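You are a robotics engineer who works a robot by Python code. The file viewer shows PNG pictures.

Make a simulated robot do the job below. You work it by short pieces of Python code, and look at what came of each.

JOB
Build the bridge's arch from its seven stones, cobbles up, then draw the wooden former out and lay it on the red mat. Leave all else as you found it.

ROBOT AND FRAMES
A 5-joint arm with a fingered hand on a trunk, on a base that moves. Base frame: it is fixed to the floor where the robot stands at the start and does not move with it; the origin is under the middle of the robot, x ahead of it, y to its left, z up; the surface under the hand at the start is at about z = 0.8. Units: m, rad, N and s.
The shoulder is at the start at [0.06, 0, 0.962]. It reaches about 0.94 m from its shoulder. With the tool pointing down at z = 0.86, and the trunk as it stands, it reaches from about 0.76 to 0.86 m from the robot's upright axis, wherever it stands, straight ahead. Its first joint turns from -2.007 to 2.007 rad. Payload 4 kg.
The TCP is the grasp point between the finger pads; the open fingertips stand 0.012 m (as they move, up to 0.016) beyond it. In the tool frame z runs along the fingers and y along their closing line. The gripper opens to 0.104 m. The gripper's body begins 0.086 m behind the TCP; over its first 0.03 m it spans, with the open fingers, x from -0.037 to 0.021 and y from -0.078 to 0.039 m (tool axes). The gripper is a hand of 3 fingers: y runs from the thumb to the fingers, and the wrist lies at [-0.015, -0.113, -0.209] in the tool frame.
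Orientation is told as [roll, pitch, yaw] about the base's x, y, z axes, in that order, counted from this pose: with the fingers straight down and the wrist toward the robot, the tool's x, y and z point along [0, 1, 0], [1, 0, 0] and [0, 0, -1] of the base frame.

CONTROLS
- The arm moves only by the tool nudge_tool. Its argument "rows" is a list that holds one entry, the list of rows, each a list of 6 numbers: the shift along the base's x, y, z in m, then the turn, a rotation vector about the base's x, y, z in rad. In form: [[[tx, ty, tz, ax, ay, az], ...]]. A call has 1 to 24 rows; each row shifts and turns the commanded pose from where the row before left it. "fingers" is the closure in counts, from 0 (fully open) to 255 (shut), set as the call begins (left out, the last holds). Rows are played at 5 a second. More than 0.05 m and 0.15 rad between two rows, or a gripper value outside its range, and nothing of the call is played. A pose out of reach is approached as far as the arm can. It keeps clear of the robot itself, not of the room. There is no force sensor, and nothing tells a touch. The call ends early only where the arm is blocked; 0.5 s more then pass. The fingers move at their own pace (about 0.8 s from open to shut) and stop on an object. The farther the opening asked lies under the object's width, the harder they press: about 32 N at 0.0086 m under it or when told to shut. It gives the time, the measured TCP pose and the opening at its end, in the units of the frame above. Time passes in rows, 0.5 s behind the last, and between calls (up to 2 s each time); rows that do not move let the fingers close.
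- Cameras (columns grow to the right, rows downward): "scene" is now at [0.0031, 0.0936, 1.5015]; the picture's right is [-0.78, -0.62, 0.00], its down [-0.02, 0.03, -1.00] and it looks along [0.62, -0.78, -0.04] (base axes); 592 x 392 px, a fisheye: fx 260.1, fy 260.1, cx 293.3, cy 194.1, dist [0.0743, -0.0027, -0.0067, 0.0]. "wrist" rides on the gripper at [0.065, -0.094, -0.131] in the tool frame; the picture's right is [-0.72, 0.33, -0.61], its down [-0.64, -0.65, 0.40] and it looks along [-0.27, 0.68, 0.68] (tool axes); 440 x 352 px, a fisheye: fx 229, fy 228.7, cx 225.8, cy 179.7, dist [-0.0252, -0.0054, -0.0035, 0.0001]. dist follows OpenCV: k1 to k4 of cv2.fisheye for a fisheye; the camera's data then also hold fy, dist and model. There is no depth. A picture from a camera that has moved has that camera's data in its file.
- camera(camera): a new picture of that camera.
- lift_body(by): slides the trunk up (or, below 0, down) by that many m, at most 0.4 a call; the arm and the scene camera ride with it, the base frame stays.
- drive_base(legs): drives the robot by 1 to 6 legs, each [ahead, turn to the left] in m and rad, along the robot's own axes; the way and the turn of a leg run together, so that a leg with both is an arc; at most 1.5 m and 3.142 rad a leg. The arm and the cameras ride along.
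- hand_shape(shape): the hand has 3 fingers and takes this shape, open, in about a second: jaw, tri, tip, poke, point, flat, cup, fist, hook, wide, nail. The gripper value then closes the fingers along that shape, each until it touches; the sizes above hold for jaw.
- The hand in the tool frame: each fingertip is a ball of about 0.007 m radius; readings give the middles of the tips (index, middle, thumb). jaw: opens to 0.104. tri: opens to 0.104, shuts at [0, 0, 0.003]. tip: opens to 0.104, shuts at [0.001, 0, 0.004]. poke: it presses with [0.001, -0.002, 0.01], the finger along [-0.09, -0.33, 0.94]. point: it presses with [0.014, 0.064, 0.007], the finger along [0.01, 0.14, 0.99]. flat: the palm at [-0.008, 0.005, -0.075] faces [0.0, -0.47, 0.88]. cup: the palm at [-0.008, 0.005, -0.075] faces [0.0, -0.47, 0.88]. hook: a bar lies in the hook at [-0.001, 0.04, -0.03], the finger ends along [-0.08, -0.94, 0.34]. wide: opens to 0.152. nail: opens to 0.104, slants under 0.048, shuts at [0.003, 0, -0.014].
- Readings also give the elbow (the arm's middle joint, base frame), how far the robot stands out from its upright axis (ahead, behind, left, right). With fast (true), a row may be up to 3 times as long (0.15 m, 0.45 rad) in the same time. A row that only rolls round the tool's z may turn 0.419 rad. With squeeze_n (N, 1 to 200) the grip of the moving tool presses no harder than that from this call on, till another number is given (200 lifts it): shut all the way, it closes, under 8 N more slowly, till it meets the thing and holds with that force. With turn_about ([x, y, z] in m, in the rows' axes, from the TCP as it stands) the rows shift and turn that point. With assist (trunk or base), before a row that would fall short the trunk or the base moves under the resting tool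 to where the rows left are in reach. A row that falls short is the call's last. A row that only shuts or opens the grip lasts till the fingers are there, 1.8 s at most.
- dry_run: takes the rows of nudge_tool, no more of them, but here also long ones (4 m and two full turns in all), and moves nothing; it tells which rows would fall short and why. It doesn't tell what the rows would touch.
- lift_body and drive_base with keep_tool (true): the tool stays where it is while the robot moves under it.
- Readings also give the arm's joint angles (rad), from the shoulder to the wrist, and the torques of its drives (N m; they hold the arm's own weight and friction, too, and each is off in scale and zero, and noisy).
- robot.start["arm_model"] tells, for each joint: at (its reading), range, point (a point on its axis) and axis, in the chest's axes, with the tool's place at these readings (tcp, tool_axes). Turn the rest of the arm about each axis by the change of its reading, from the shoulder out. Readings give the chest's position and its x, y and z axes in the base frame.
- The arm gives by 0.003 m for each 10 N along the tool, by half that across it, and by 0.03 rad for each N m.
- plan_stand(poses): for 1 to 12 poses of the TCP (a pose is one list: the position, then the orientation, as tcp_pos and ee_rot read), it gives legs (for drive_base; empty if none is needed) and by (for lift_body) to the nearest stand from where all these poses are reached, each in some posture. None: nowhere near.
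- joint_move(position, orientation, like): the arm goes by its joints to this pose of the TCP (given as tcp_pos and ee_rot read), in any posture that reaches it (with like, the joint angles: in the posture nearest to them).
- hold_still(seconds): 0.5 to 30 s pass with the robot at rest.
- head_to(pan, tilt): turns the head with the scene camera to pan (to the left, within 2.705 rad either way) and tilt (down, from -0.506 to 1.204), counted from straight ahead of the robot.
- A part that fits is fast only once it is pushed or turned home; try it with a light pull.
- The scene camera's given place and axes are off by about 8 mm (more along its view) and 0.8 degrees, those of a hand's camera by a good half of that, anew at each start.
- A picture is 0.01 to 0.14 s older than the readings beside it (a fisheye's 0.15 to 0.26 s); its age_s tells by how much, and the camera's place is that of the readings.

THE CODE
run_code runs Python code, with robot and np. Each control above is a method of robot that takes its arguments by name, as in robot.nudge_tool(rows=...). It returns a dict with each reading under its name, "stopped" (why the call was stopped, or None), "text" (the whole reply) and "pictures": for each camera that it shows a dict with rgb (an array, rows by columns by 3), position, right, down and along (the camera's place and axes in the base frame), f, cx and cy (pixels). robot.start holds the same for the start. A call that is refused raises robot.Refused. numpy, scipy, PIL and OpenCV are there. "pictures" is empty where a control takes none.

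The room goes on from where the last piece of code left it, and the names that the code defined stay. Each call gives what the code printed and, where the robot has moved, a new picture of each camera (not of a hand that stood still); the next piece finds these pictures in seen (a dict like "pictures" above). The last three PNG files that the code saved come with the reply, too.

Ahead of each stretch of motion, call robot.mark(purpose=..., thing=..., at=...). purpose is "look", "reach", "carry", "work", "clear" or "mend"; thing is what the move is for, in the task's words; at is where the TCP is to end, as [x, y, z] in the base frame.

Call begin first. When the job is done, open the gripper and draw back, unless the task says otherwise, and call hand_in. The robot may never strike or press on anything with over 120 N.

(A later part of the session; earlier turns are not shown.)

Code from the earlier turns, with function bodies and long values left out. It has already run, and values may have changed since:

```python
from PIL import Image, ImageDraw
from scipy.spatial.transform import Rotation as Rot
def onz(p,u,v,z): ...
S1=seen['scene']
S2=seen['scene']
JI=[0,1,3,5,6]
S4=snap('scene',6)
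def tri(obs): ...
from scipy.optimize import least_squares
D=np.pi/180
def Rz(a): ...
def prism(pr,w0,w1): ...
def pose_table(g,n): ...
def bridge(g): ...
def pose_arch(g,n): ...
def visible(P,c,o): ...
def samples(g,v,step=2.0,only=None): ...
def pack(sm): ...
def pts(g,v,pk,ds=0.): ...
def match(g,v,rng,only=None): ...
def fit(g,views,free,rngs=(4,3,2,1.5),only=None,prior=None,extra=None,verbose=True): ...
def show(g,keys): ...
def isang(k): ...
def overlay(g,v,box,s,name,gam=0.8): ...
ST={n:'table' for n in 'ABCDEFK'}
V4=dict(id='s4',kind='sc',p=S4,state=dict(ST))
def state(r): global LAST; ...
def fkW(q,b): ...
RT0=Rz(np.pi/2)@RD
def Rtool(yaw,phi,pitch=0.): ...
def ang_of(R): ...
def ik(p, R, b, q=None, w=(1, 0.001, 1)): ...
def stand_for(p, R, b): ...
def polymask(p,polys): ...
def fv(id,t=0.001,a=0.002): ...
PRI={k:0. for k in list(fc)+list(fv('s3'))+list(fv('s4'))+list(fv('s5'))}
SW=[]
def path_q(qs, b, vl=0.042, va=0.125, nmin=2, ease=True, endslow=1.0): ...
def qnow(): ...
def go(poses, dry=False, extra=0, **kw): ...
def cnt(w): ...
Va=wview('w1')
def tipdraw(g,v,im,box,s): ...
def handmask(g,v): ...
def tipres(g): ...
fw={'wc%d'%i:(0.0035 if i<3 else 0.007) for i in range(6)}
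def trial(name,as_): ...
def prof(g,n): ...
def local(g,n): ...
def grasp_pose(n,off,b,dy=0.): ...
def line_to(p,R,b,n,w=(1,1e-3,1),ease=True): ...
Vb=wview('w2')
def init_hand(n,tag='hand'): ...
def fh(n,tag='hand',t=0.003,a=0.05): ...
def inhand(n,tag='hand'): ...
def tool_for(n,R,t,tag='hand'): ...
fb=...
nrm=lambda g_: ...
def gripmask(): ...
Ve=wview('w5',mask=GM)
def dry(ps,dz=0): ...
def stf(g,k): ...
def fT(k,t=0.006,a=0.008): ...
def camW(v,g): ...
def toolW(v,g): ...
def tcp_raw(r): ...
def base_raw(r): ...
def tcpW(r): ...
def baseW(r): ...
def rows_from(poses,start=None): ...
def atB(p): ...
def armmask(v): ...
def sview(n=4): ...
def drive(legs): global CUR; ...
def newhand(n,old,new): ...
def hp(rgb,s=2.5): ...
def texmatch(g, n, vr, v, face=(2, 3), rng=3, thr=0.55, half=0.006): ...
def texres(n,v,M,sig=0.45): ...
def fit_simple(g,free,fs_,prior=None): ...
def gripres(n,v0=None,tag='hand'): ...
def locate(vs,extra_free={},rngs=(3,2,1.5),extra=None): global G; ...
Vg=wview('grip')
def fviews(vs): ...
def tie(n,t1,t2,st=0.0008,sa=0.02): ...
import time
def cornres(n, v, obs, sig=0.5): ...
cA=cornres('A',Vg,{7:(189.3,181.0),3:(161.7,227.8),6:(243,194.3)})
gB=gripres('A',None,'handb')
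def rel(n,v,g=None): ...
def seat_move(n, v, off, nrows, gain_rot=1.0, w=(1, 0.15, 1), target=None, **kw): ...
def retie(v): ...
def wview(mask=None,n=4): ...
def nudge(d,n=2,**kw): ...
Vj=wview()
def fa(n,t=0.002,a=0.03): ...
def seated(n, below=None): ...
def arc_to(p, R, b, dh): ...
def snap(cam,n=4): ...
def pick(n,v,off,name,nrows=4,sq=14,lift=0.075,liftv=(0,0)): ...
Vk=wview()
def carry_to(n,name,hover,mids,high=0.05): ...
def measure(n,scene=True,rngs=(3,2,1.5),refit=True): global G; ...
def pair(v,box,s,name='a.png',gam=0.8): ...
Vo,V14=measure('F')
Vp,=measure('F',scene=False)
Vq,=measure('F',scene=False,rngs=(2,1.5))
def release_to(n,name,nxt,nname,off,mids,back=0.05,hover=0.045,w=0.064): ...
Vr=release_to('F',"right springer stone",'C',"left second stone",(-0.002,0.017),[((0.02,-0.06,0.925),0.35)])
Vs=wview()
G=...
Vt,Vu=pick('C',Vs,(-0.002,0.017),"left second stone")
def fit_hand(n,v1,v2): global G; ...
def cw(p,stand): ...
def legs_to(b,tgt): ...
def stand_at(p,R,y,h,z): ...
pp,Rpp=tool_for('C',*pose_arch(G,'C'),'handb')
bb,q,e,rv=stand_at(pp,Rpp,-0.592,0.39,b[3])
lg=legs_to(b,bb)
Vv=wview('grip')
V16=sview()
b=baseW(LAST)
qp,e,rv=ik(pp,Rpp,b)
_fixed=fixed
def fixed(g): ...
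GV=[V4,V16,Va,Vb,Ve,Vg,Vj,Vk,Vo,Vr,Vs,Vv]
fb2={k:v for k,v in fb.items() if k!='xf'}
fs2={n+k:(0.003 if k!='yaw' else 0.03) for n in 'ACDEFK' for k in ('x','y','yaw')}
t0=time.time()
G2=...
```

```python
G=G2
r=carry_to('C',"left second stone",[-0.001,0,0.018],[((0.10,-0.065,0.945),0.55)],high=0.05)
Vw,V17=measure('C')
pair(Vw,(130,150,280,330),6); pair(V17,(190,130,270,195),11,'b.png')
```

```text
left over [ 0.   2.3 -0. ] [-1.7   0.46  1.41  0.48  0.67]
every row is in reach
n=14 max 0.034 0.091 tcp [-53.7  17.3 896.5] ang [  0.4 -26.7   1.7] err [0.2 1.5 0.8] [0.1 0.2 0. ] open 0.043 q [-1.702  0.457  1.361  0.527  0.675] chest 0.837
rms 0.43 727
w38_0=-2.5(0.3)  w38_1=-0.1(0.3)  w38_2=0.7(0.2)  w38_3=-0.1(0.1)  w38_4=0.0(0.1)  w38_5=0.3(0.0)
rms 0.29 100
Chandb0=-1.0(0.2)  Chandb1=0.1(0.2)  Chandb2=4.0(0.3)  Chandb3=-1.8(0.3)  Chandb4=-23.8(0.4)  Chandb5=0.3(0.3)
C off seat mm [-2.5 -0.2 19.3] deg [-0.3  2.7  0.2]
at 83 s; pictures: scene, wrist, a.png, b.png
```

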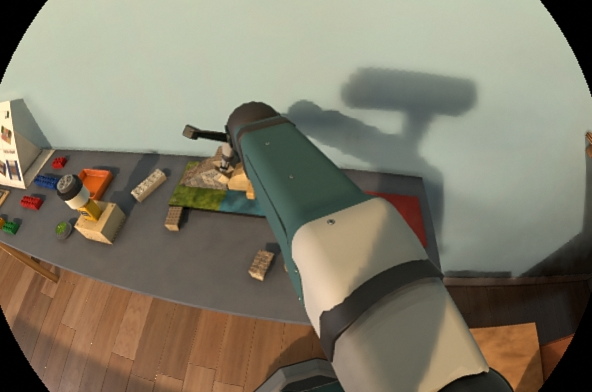

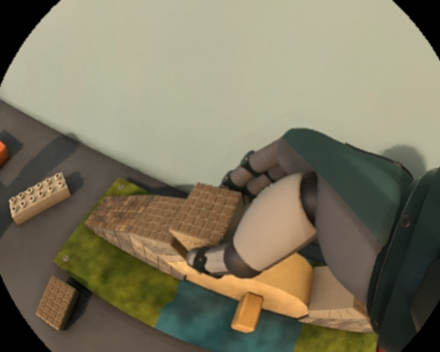

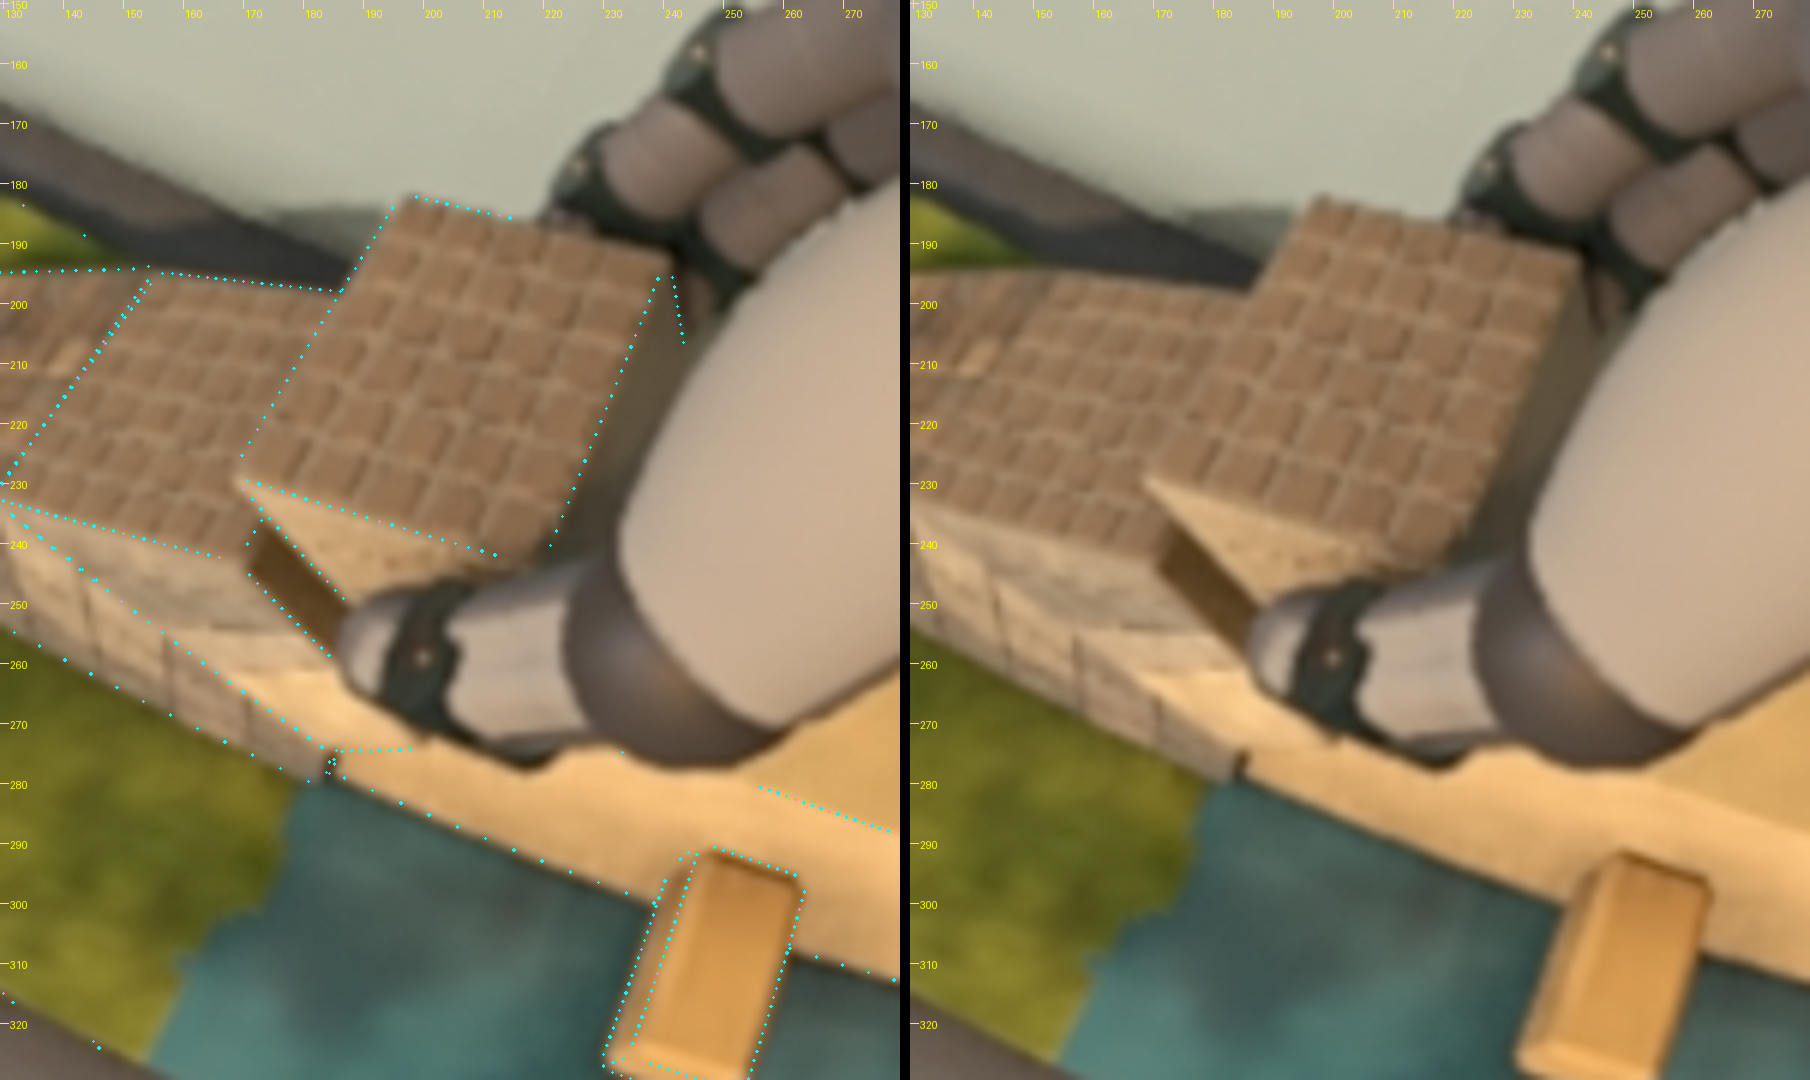

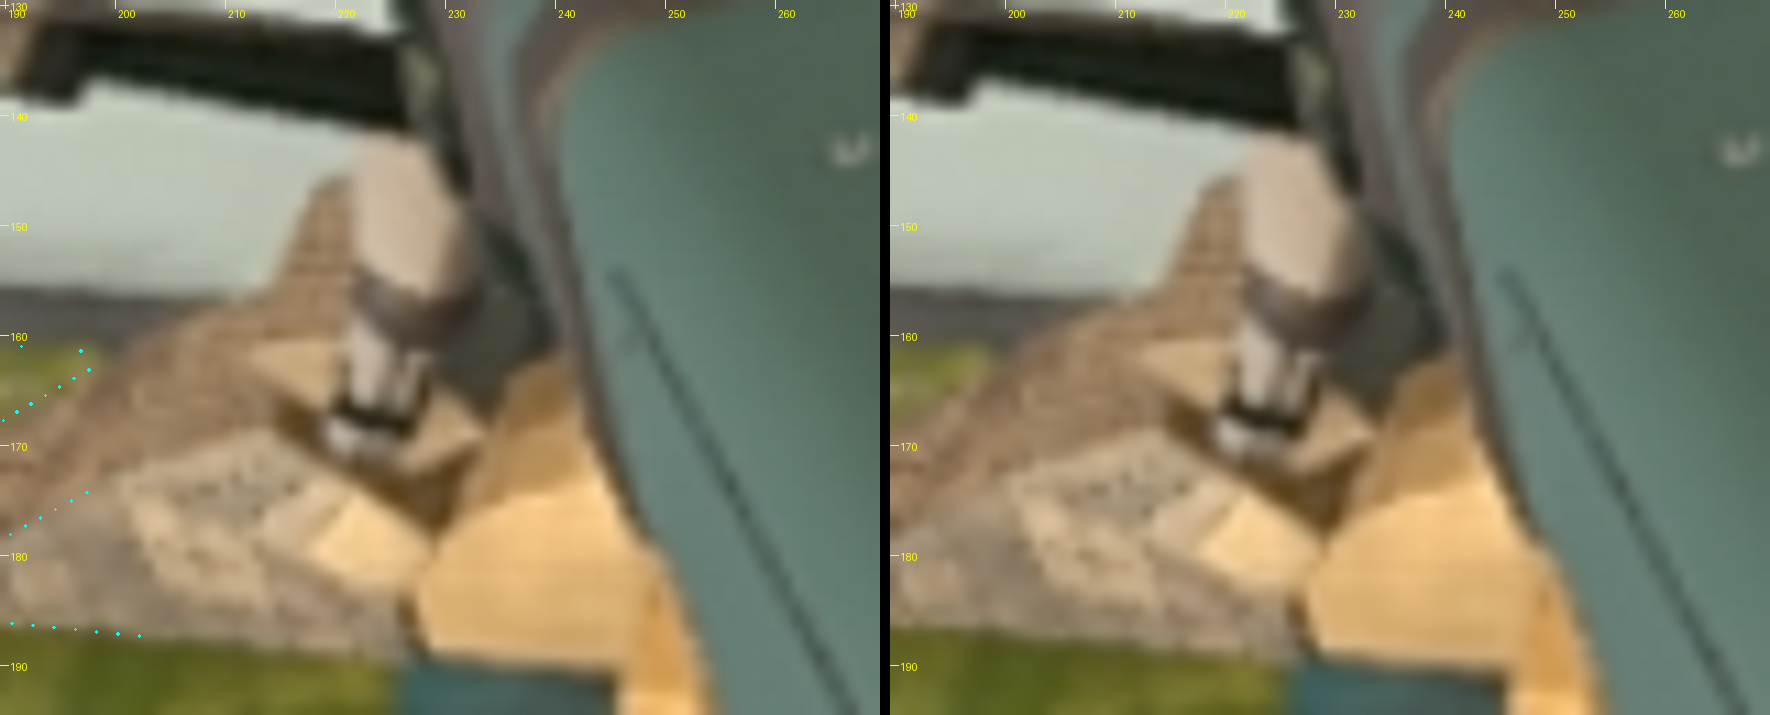

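```python
r=seat_move('C',Vw,[0.0,-0.0002,0.003],3,w=(1,0.3,1))
Vx,=measure('C',scene=False)
pair(Vx,(140,165,260,295),7)
```

```text
move [  2.4   0.  -16.3] left over deg [ 0.2  2.2 -0.1]
n=3 max 0.008 0.004 tcp [-50.9  16.1 879.6] ang [  0.4 -26.1   1.6] err [ 0.4 -1.2 -0.6] [-0.3 -0.1 -0. ] open 0.043 q [-1.7    0.464  1.395  0.49   0.667] chest 0.837
rms 0.45 636
w40_0=-2.9(0.3)  w40_1=-0.1(0.2)  w40_2=2.2(0.1)  w40_3=-0.2(0.1)  w40_4=-0.0(0.1)  w40_5=0.2(0.0)
rms 0.257 100
Chandb0=-1.0(0.2)  Chandb1=-0.0(0.2)  Chandb2=4.0(0.3)  Chandb3=-2.0(0.3)  Chandb4=-23.8(0.4)  Chandb5=0.2(0.3)
C off seat mm [ 0.  -0.5  4.1] deg [-0.6  2.3  0.2]
at 84 s; pictures: scene, wrist, a.png
```

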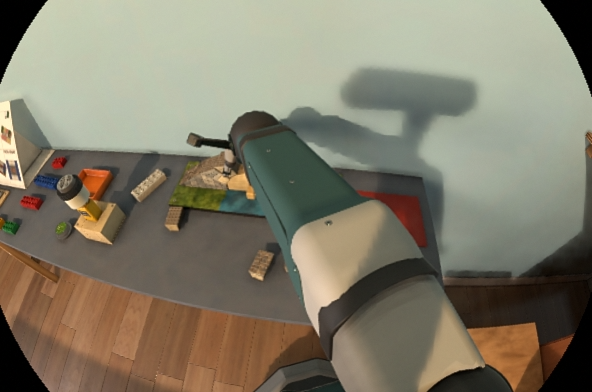

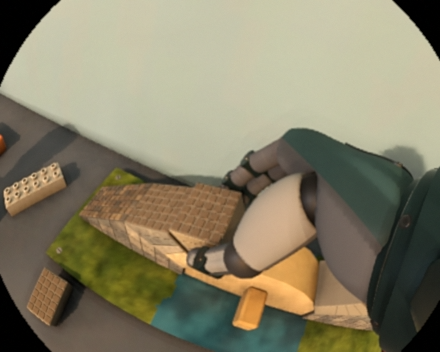

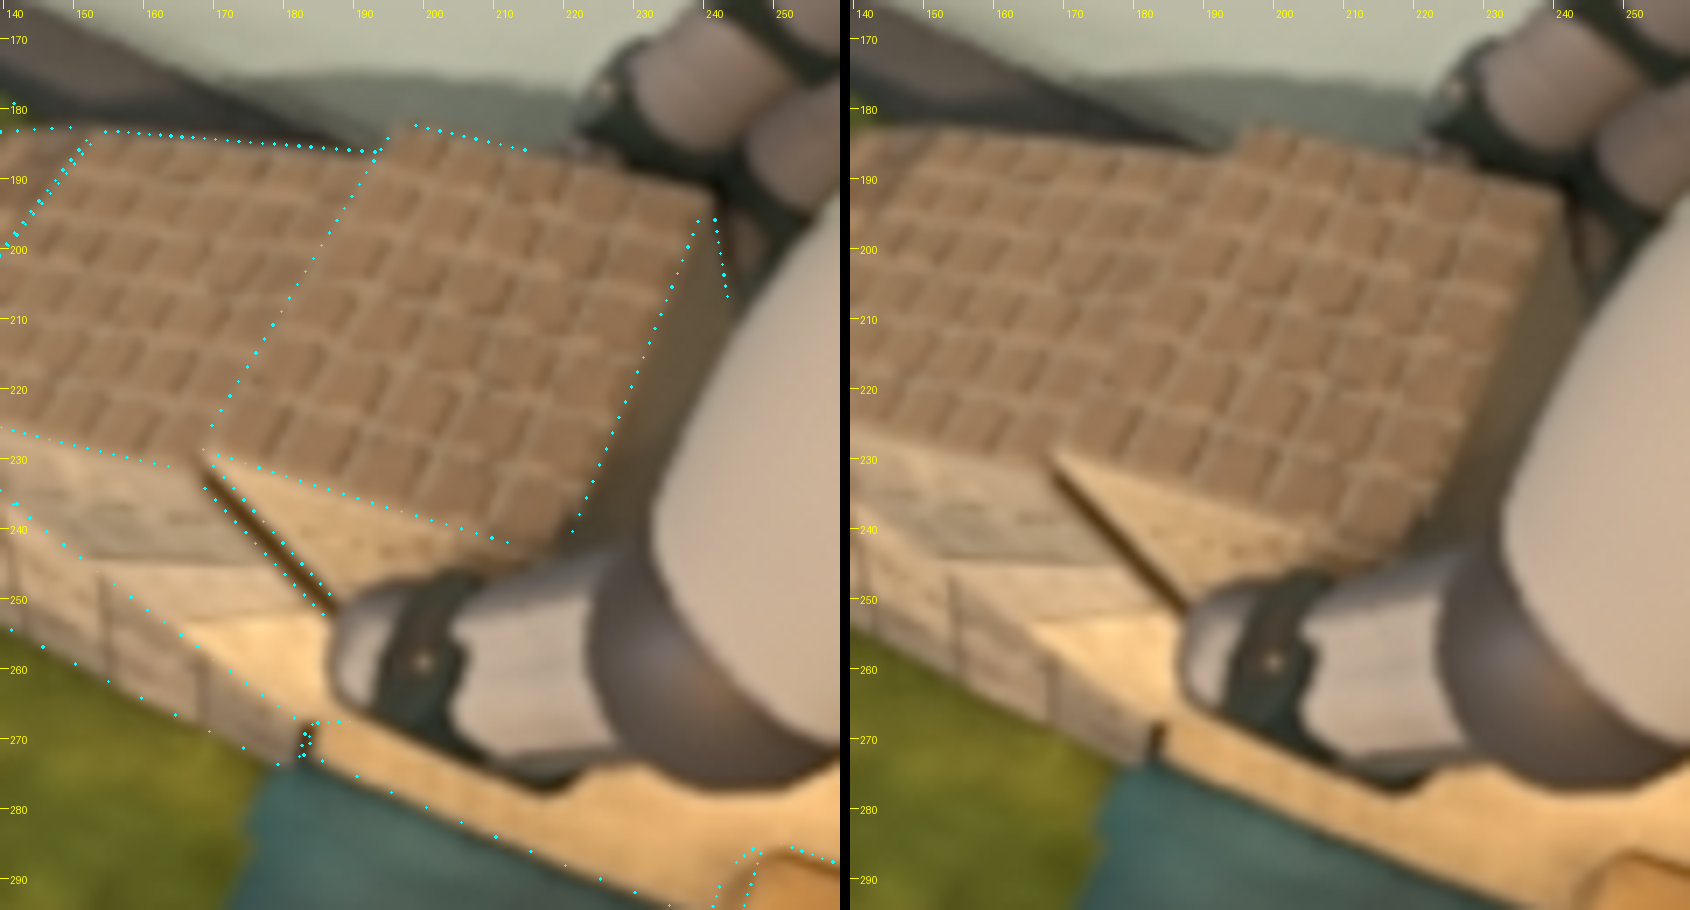

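```python
r=nudge([0.0,0.0002,-0.0042],2)
Vy,=measure('C',scene=False,rngs=(2,1.5))
pair(Vy,(140,165,260,295),7)
```

```text
n=2 max 0.002 0.000 tcp [-51.   15.5 876.6] ang [  0.4 -26.2   1.6] err [-0.2 -0.8  1.2] [0.  0.1 0. ] open 0.043 q [-1.7    0.466  1.403  0.48   0.667] chest 0.8371
rms 0.436 650
w41_0=-1.8(0.3)  w41_1=1.5(0.2)  w41_2=0.6(0.1)  w41_3=-0.1(0.1)  w41_4=-0.2(0.1)  w41_5=0.2(0.0)
rms 0.272 101
Chandb0=-1.0(0.2)  Chandb1=0.3(0.2)  Chandb2=4.1(0.3)  Chandb3=-2.2(0.3)  Chandb4=-23.9(0.4)  Chandb5=0.0(0.3)
C off seat mm [ 0.5  0.1 -1. ] deg [-0.8  2.1  0. ]
at 85 s; pictures: scene, wrist, a.png
```

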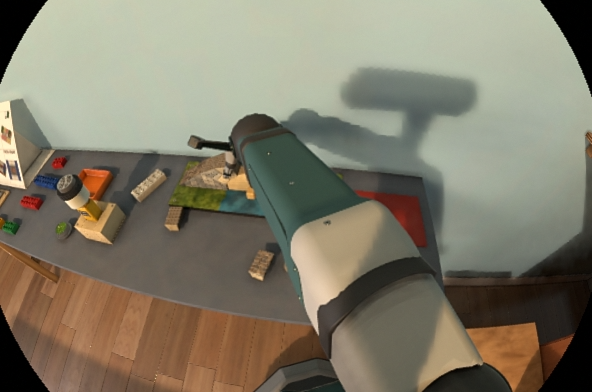

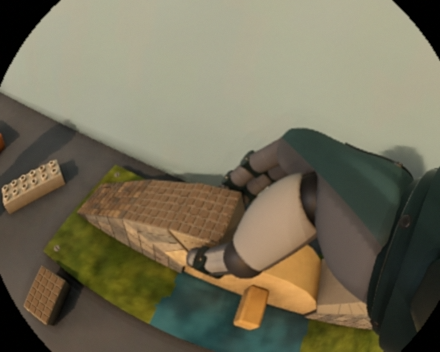

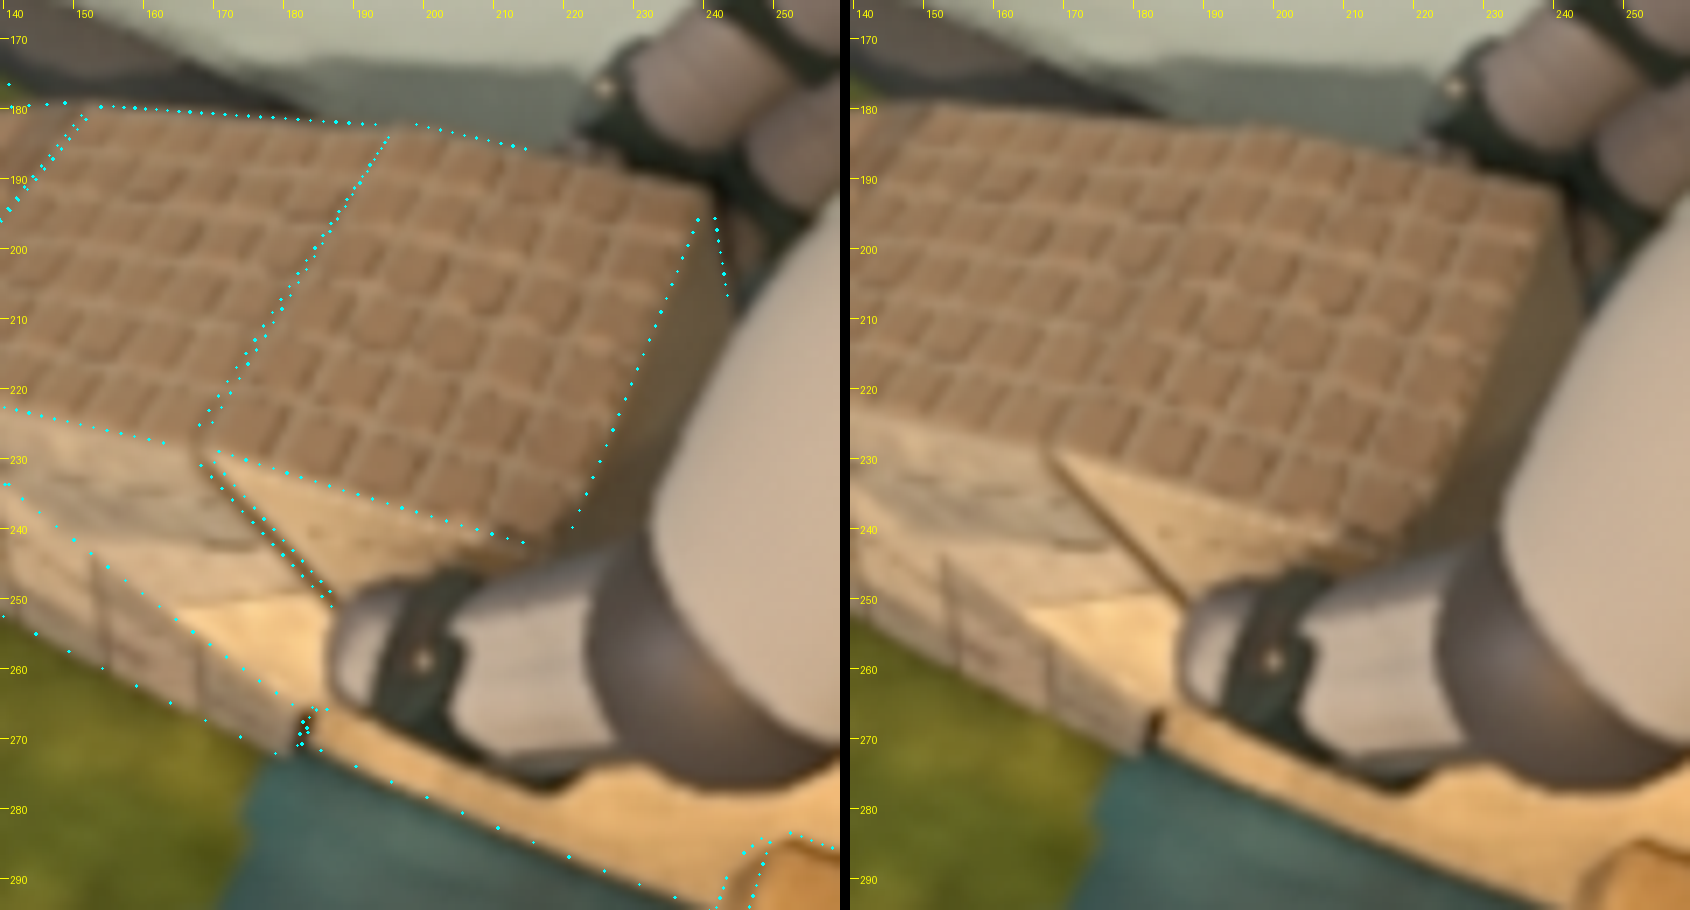

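```python
Vz=release_to('C',"left second stone",'E',"right second stone",(0.001,0.017),[((0.035,-0.065,0.93),0.45)])
Wa_=wview(); V18=sview()
def seatall():
    below=dict(A=None,F=None,C='A',E='F',D='E',B='C'); fs_=[seated(n,below[n]) for n in below if ST.get(n)=='arch']
    return lambda g: np.concatenate([f(g) for f in fs_])
def arch_free():
    o={}
    for n in ST:
        if ST[n]=='arch': o.update(fa(n))
    return o
G=fit(G,[Vz,Wa_,V18],{**fviews([Vz,Wa_,V18]),**arch_free(),'fx':0.001,'Ex':.001,'Ey':.001,'Eyaw':.01},rngs=(3,2,1.5),prior=PRI,extra=seatall()); show(G,list(arch_free())+['fx','Ex','Ey','Eyaw']); show(G,fviews([Vz,Wa_]))
pair(Vz,(110,170,260,320),6); overlay(G,Wa_,(60,20,330,330),4,'b.png')
```

```text
n=3 max 0.017 0.009 tcp [-33.   13.7 922.6] ang [  0.5 -24.7   1.6] err [-0.6 -0.1  0.9] [ 0.1  0.2 -0.2] open 0.064 q [-1.679  0.414  1.346  0.599  0.635] chest 0.837
[ 0.12013723 -0.15951671  0.81352884] [ 4.83074187e+00 -1.35393020e+01  3.55190954e-06]
every row is in reach
n=9 max 0.038 0.039 tcp [ 131.9 -159.9  858.2] ang [  5.1 -12.5   0.2] err [ 1.2 -1.3  0.9] [ 0.2 -0.   0.2] open 0.064 q [-1.555 -0.148  2.166  0.443  0.351] chest 0.837
rms 0.446 2031
Aa0=-0.5(0.2)  Aa1=-1.1(0.2)  Aa2=0.2(0.1)  Aa3=-0.8(0.2)  Aa4=0.1(0.2)  Aa5=-1.6(0.2)  Ca0=1.3(0.2)  Ca1=0.5(0.2)  Ca2=-1.6(0.2)  Ca3=-0.2(0.3)  Ca4=0.4(0.3)  Ca5=-0.9(0.3)  Fa0=0.8(0.2)  Fa1=-0.2(0.2)  Fa2=0.3(0.1)  Fa3=-0.5(0.2)  Fa4=-0.1(0.2)  Fa5=0.6(0.3)  fx=0.2(0.2)  Ex=119.6(0.2)  Ey=-159.9(0.2)  Eyaw=4.9(0.3)
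w42_0=-1.5(0.4)  w42_1=-0.6(0.4)  w42_2=0.6(0.2)  w42_3=-0.0(0.1)  w42_4=0.0(0.1)  w42_5=0.2(0.0)  w43_0=0.3(0.2)  w43_1=-1.5(0.3)  w43_2=0.9(0.4)  w43_3=-0.1(0.1)  w43_4=-0.1(0.0)  w43_5=0.1(0.0)
at 89 s; pictures: scene, wrist, a.png, b.png
```

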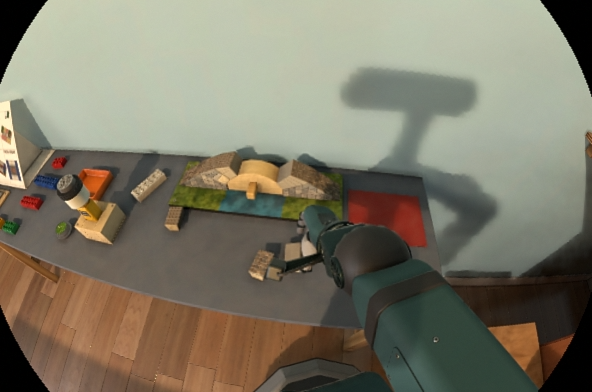

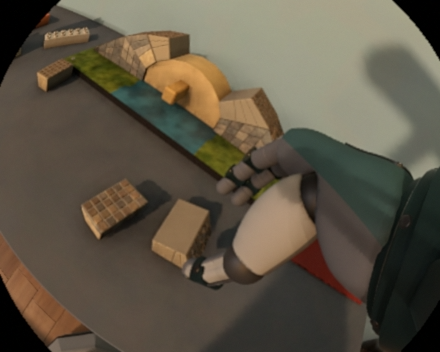

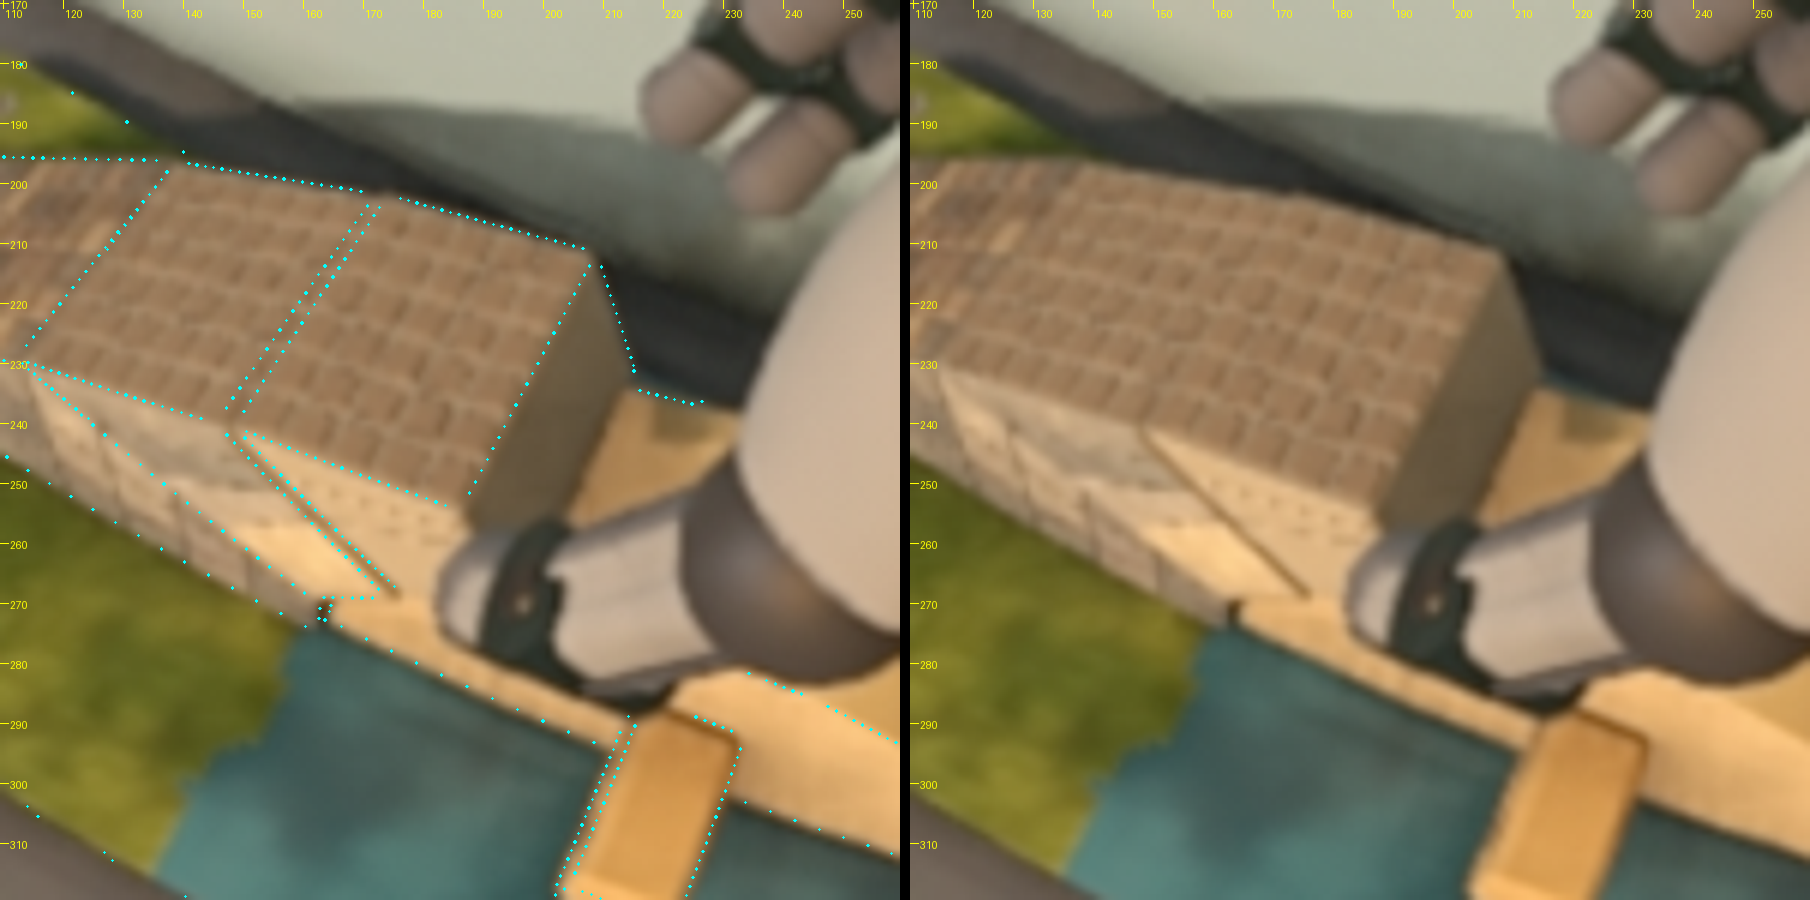

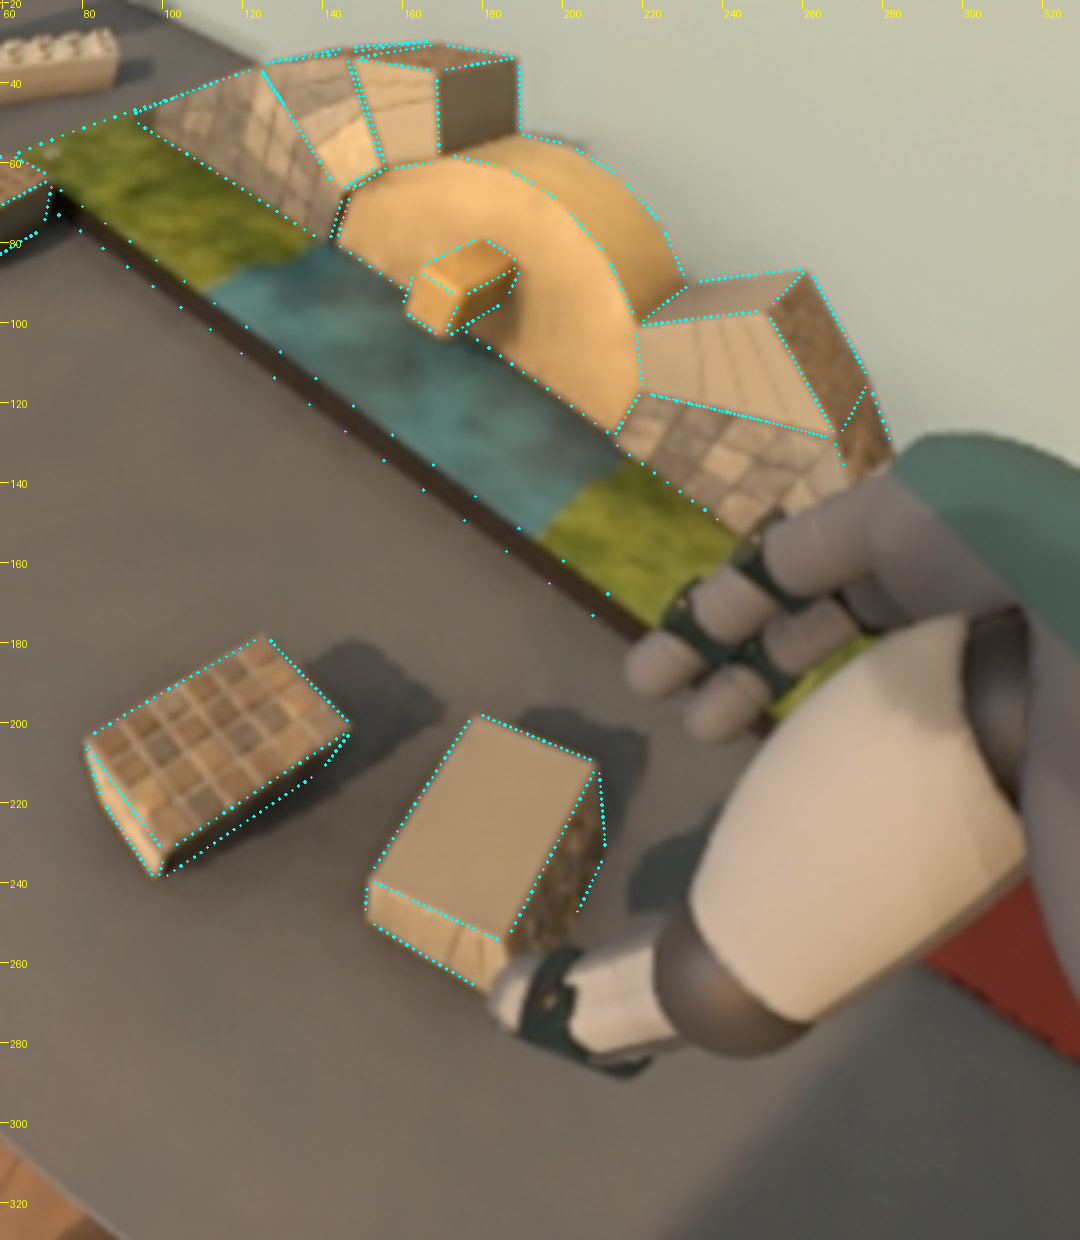

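```python
def pick(n,v,off,name,nrows=4,sq=14,lift=0.075,liftv=(0,0),w=0.058):
    b=baseW(LAST); qg,(Pg,Rg)=grasp_pose(n,off,b); Rt,pt=toolW(v,G); p0,R0=tcpW(LAST)
    robot.mark(purpose="reach", thing=name, at=atB(Pg))
    go(line_to(p0+(Pg-pt),Rg,b,nrows),fingers=cnt(w))
    r=state(robot.nudge_tool(rows=[[[0.]*6]*2],fingers=255,squeeze_n=sq)); print('open',r['opening'],r['fingertips'])
    v1=wview('grip')
    R,t=pose_table(G,n); Rt,pt=toolW(v1,G); d=np.r_[Rt.T@(t-pt),Rot.from_matrix((Rt@RT0.T).T@R).as_rotvec()]
    for i in range(6): G[n+'hand%d'%i]=d[i]
    ST[n]='hand'; v1['state'][n]='hand'; show(G,fh(n))
    if not 0.038<r['opening']<0.052: print('GRIP?'); return v1,None
    pp,_=tool_for(n,*pose_arch(G,n)); robot.mark(purpose="carry", thing=name, at=atB(pp))
    p0,R0=fkW(qnow(),b); go(line_to(p0+[liftv[0],liftv[1],lift],R0,b,5))
    return v1,wview('grip')
Wb,Wc=pick('E',Wa_,(0.001,0.017),"right second stone")
fit_hand('E',Wb,Wc)
pp,Rpp=tool_for('E',*pose_arch(G,'E'),'handb'); print(pp,ang_of(Rpp)/D); b=baseW(LAST)
for y,h in ((-0.575,-0.3),(-0.575,-0.2)):
    bb,q,e,rv=stand_at(pp,Rpp,y,h,b[3]); print(bb,q[JI].round(2),e,rv.round(3),legs_to(b,bb))
    q,(P_,R_)=grasp_pose('D',(0,0.018),bb); print('   D pick',ang_of(R_)/D,q[JI].round(2))
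```

```text
n=4 max 0.015 0.006 tcp [ 120.4 -157.7  814.9] ang [  5.2 -13.4   0.2] err [1.1 2.  1.4] [ 0.2 -0.1  0.2] open 0.0571 q [-1.574 -0.077  2.232  0.302  0.375] chest 0.8371
open 0.0471 [[0.0055, 0.0292, 0.0039], [-0.0108, 0.0307, 0.0034], [-0.0001, -0.0325, 0.0036]]
Ehand0=0.2(0.0)  Ehand1=-2.5(0.0)  Ehand2=3.6(0.0)  Ehand3=-0.2(0.0)  Ehand4=31.1(0.0)  Ehand5=-0.3(0.0)
n=5 max 0.018 0.001 tcp [ 115.1 -159.   887.5] ang [  5.2 -13.7  -0.4] err [-1.5 -0.7 -2.1] [-0.7  0.2 -0.2] open 0.0447 q [-1.583 -0.157  2.087  0.532  0.384] chest 0.837
rms 0.528 828
Ehand0=-0.4(0.2)  Ehand1=-0.7(0.3)  Ehand2=4.8(0.3)  Ehand3=0.8(0.5)  Ehand4=30.1(0.6)  Ehand5=1.4(0.4)
rms 0.364 87
Ehandb0=-0.7(0.2)  Ehandb1=0.2(0.3)  Ehandb2=4.9(0.4)  Ehandb3=1.3(0.5)  Ehandb4=29.9(0.7)  Ehandb5=1.7(0.4)
[0.05676104 0.0171838  0.8776096 ] [-1.09422379 29.91217795 -0.91427868]
[-0.45255189 -0.575      -0.3         0.837     ] [-1.25  0.75  0.9   0.7  -0.77] 7.85649233073046e-13 [ 0. -0.  0.] [[np.float64(-0.3637135981399593), np.float64(-0.4758680264461182)], [np.float64(-0.3637135981399593), np.float64(-0.21095494307638482)]]
   D pick [-1.36812190e+01  2.93291352e+01 -3.06177604e-05] [-1.06  0.31  1.78  0.25 -0.75]
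[-0.44989658 -0.575      -0.2         0.837     ] [-1.15  0.72  0.95  0.67 -0.77] 7.821107867068118e-13 [ 0. -0.  0.] [[np.float64(-0.36097394043840914), np.float64(-0.5256789375238473)], [np.float64(-0.36097394043840914), np.float64(-0.061144031998655785)]]
   D pick [-1.36812191e+01  2.94788250e+01 -3.08849167e-05] [-0.95  0.29  1.81  0.24 -0.75]
at 94 s; pictures: scene, wrist, a.png
```

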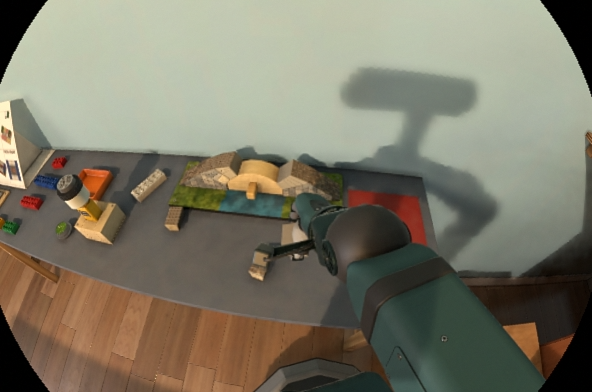

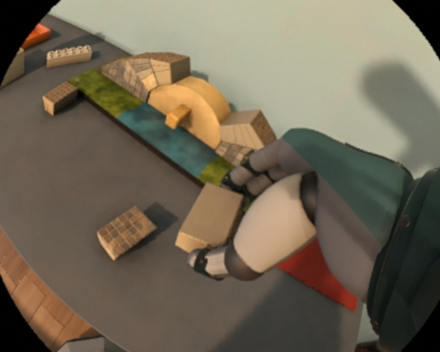

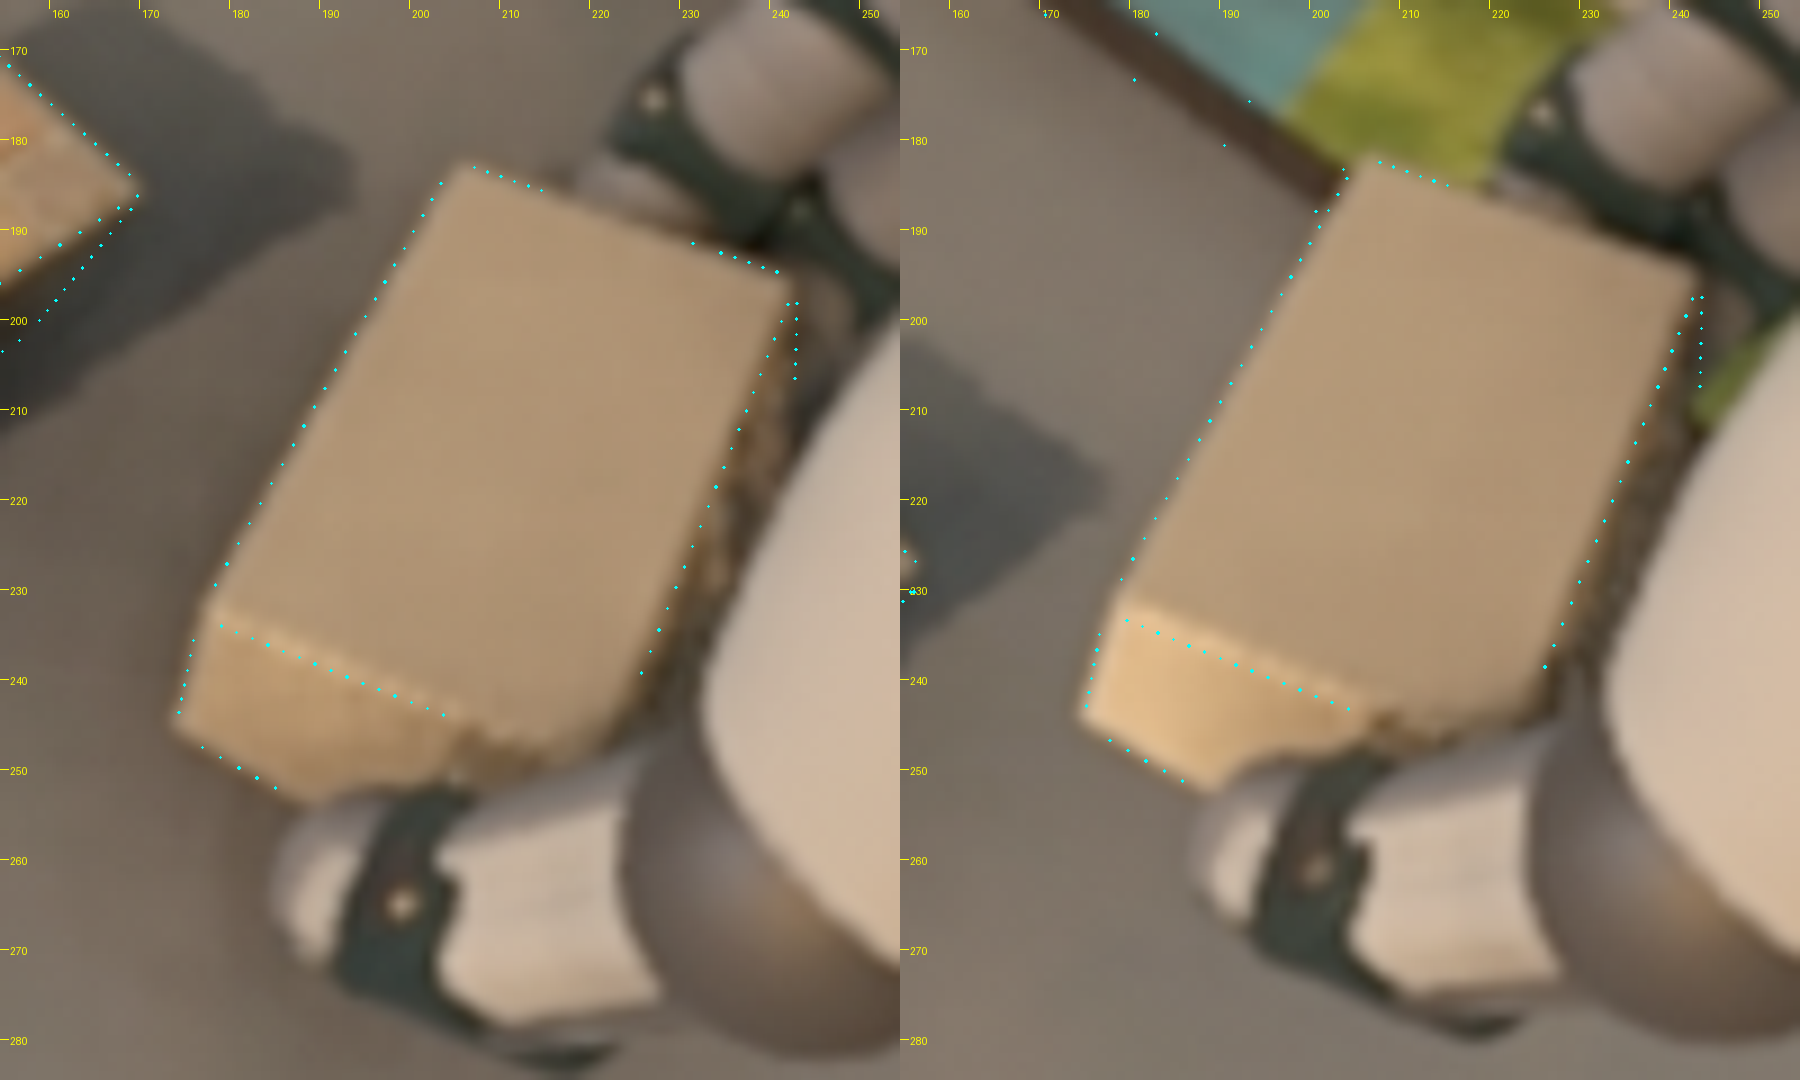

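```python
G['Ehandb3']=0.3*D; G['Ehandb5']=1.0*D; G['Ehandb4']=30.5*D
pp,Rpp=tool_for('E',*pose_arch(G,'E'),'handb'); print(ang_of(Rpp)/D)
L,bb,q,e,rv=arc_to(pp,Rpp,b,-0.83); print(L,bb,q[JI].round(2),e,rv.round(3)); print('hand after the drive',fkW(qnow(),bb)[0])
robot.mark(purpose="carry", thing="right second stone", at=atB(pp))
r=drive([[L,-0.83]])
Wd=wview('grip'); V19=sview(); locate([Wd,V19],rngs=(5,3,2,1.5))
G=fit(G,[Wd],fh('E','handb',0.001,0.015),rngs=(1.5,1.2),only=['E']); show(G,fh('E','handb'))
overlay(G,V19,(180,90,480,320),5,'a.png')
```

```text
[-6.43491591e-01  3.05010634e+01 -3.02748529e-02]
-0.7201214830849102 [-0.43940436 -0.57201856 -0.44317703  0.837     ] [-1.41  0.73  0.94  0.66 -0.78] 8.524140418596595e-13 [ 0. -0.  0.]
hand after the drive [-0.21942045 -0.17219362  0.88838663]
stand 6 [-0.4403 -0.567  -0.4462  0.8375] None open 0.0446
rms 0.393 795
T6x=-1.8(1.2)  T6y=1.7(1.1)  T6yaw=-0.2(0.1)
rms 0.283 80
Ehandb0=-0.9(0.3)  Ehandb1=0.4(0.4)  Ehandb2=4.6(0.7)  Ehandb3=0.6(0.6)  Ehandb4=30.8(0.8)  Ehandb5=1.0(0.6)
at 98 s; pictures: scene, wrist, a.png
```

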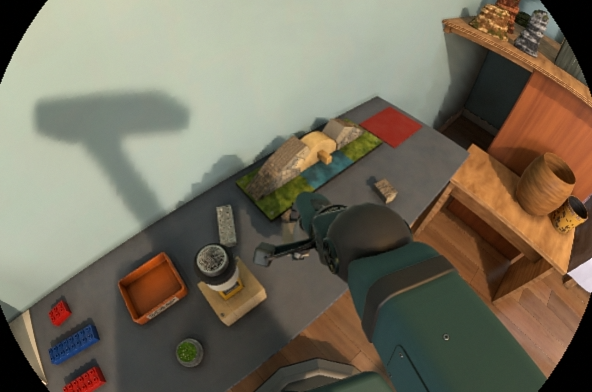

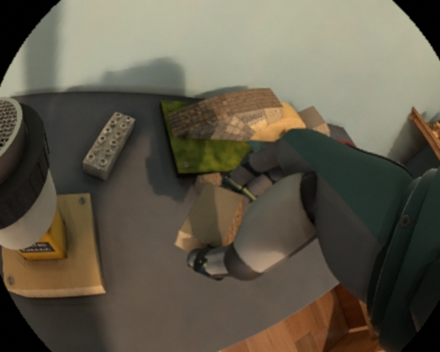

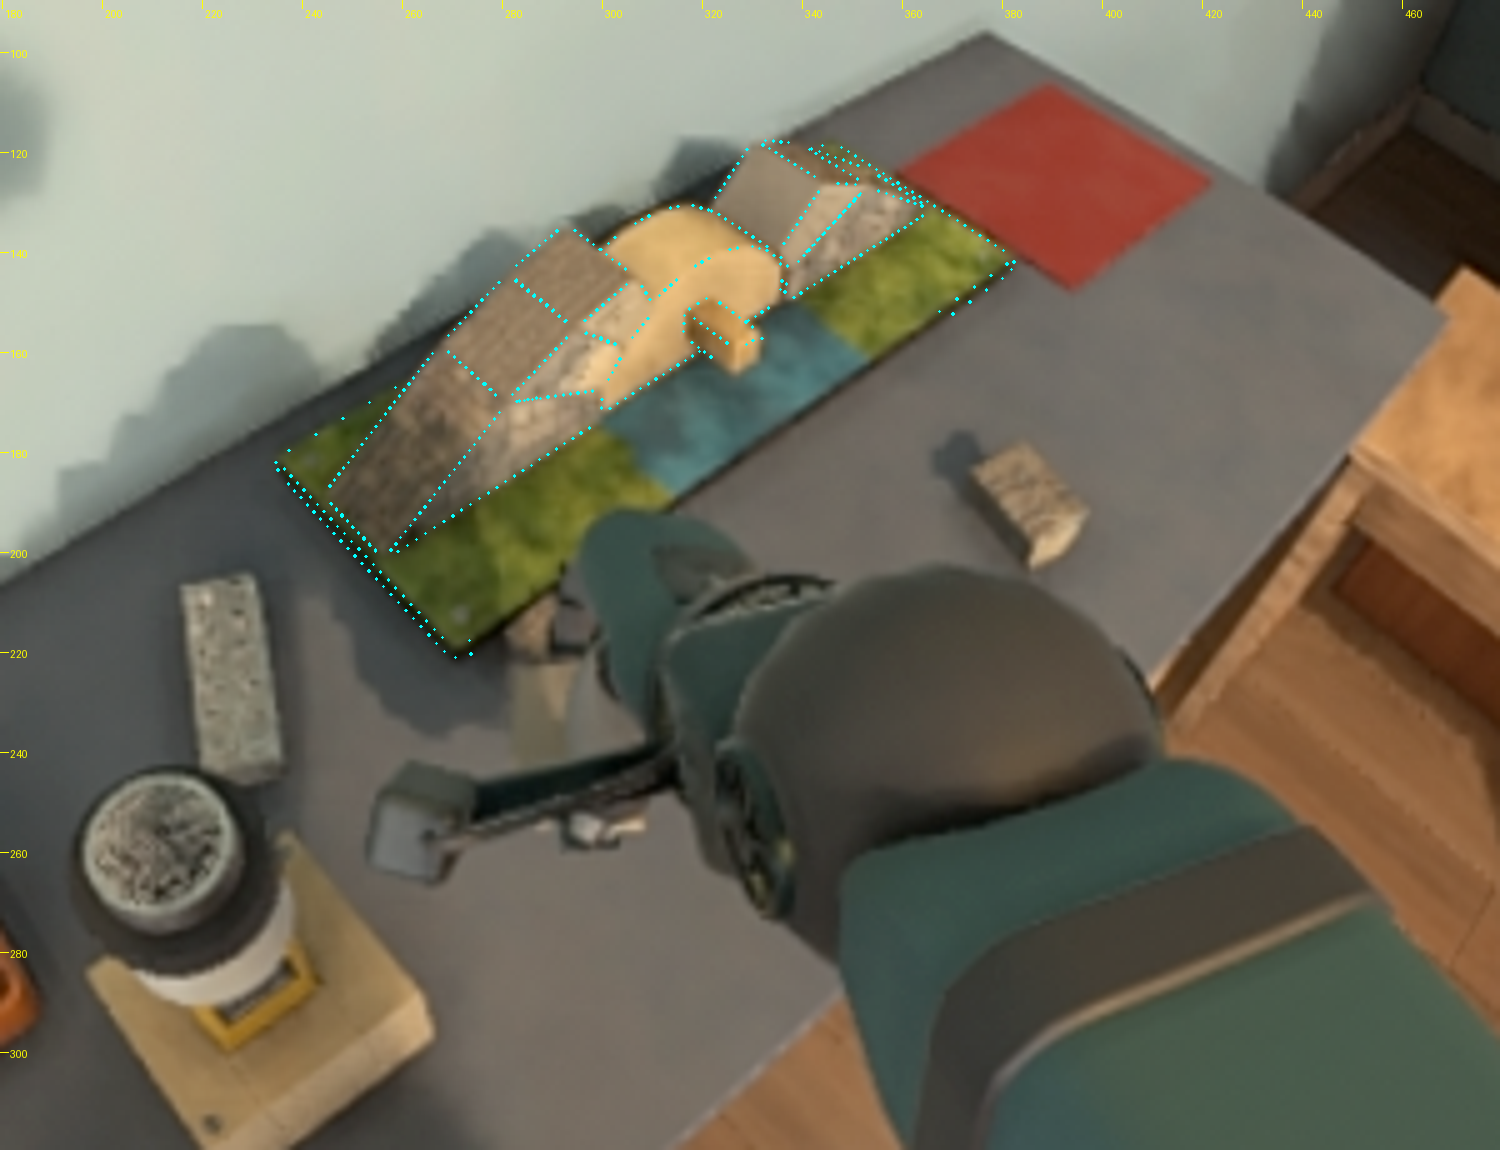

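```python
r=carry_to('E',"right second stone",[0.001,0,0.018],[((-0.03,-0.095,0.94),0.6)],high=0.052)
We,=measure('E',scene=False)
pair(We,(130,140,270,300),6)
```

```text
left over [-0.   0.5 -0. ] [-1.41  0.73  0.95  0.66 -0.78]
every row is in reach
n=13 max 0.034 0.104 tcp [ 58.9  16.7 894.1] ang [-0.5 30.5 -0.6] err [ 1.3 -0.3 -1.1] [-0.2 -0.   0. ] open 0.0448 q [-1.408  0.737  0.883  0.717 -0.78 ] chest 0.8375
rms 0.438 759
w49_0=-2.1(0.1)  w49_1=1.3(0.2)  w49_2=1.4(0.1)  w49_3=0.1(0.1)  w49_4=-0.0(0.0)  w49_5=0.0(0.0)
rms 0.349 82
Ehandb0=-0.4(0.2)  Ehandb1=0.3(0.3)  Ehandb2=4.8(0.4)  Ehandb3=0.8(0.4)  Ehandb4=30.8(0.4)  Ehandb5=0.9(0.3)
E off seat mm [-2.1  1.4 18.5] deg [ 0.3  0.3 -0. ]
at 101 s; pictures: scene, wrist, a.png
```

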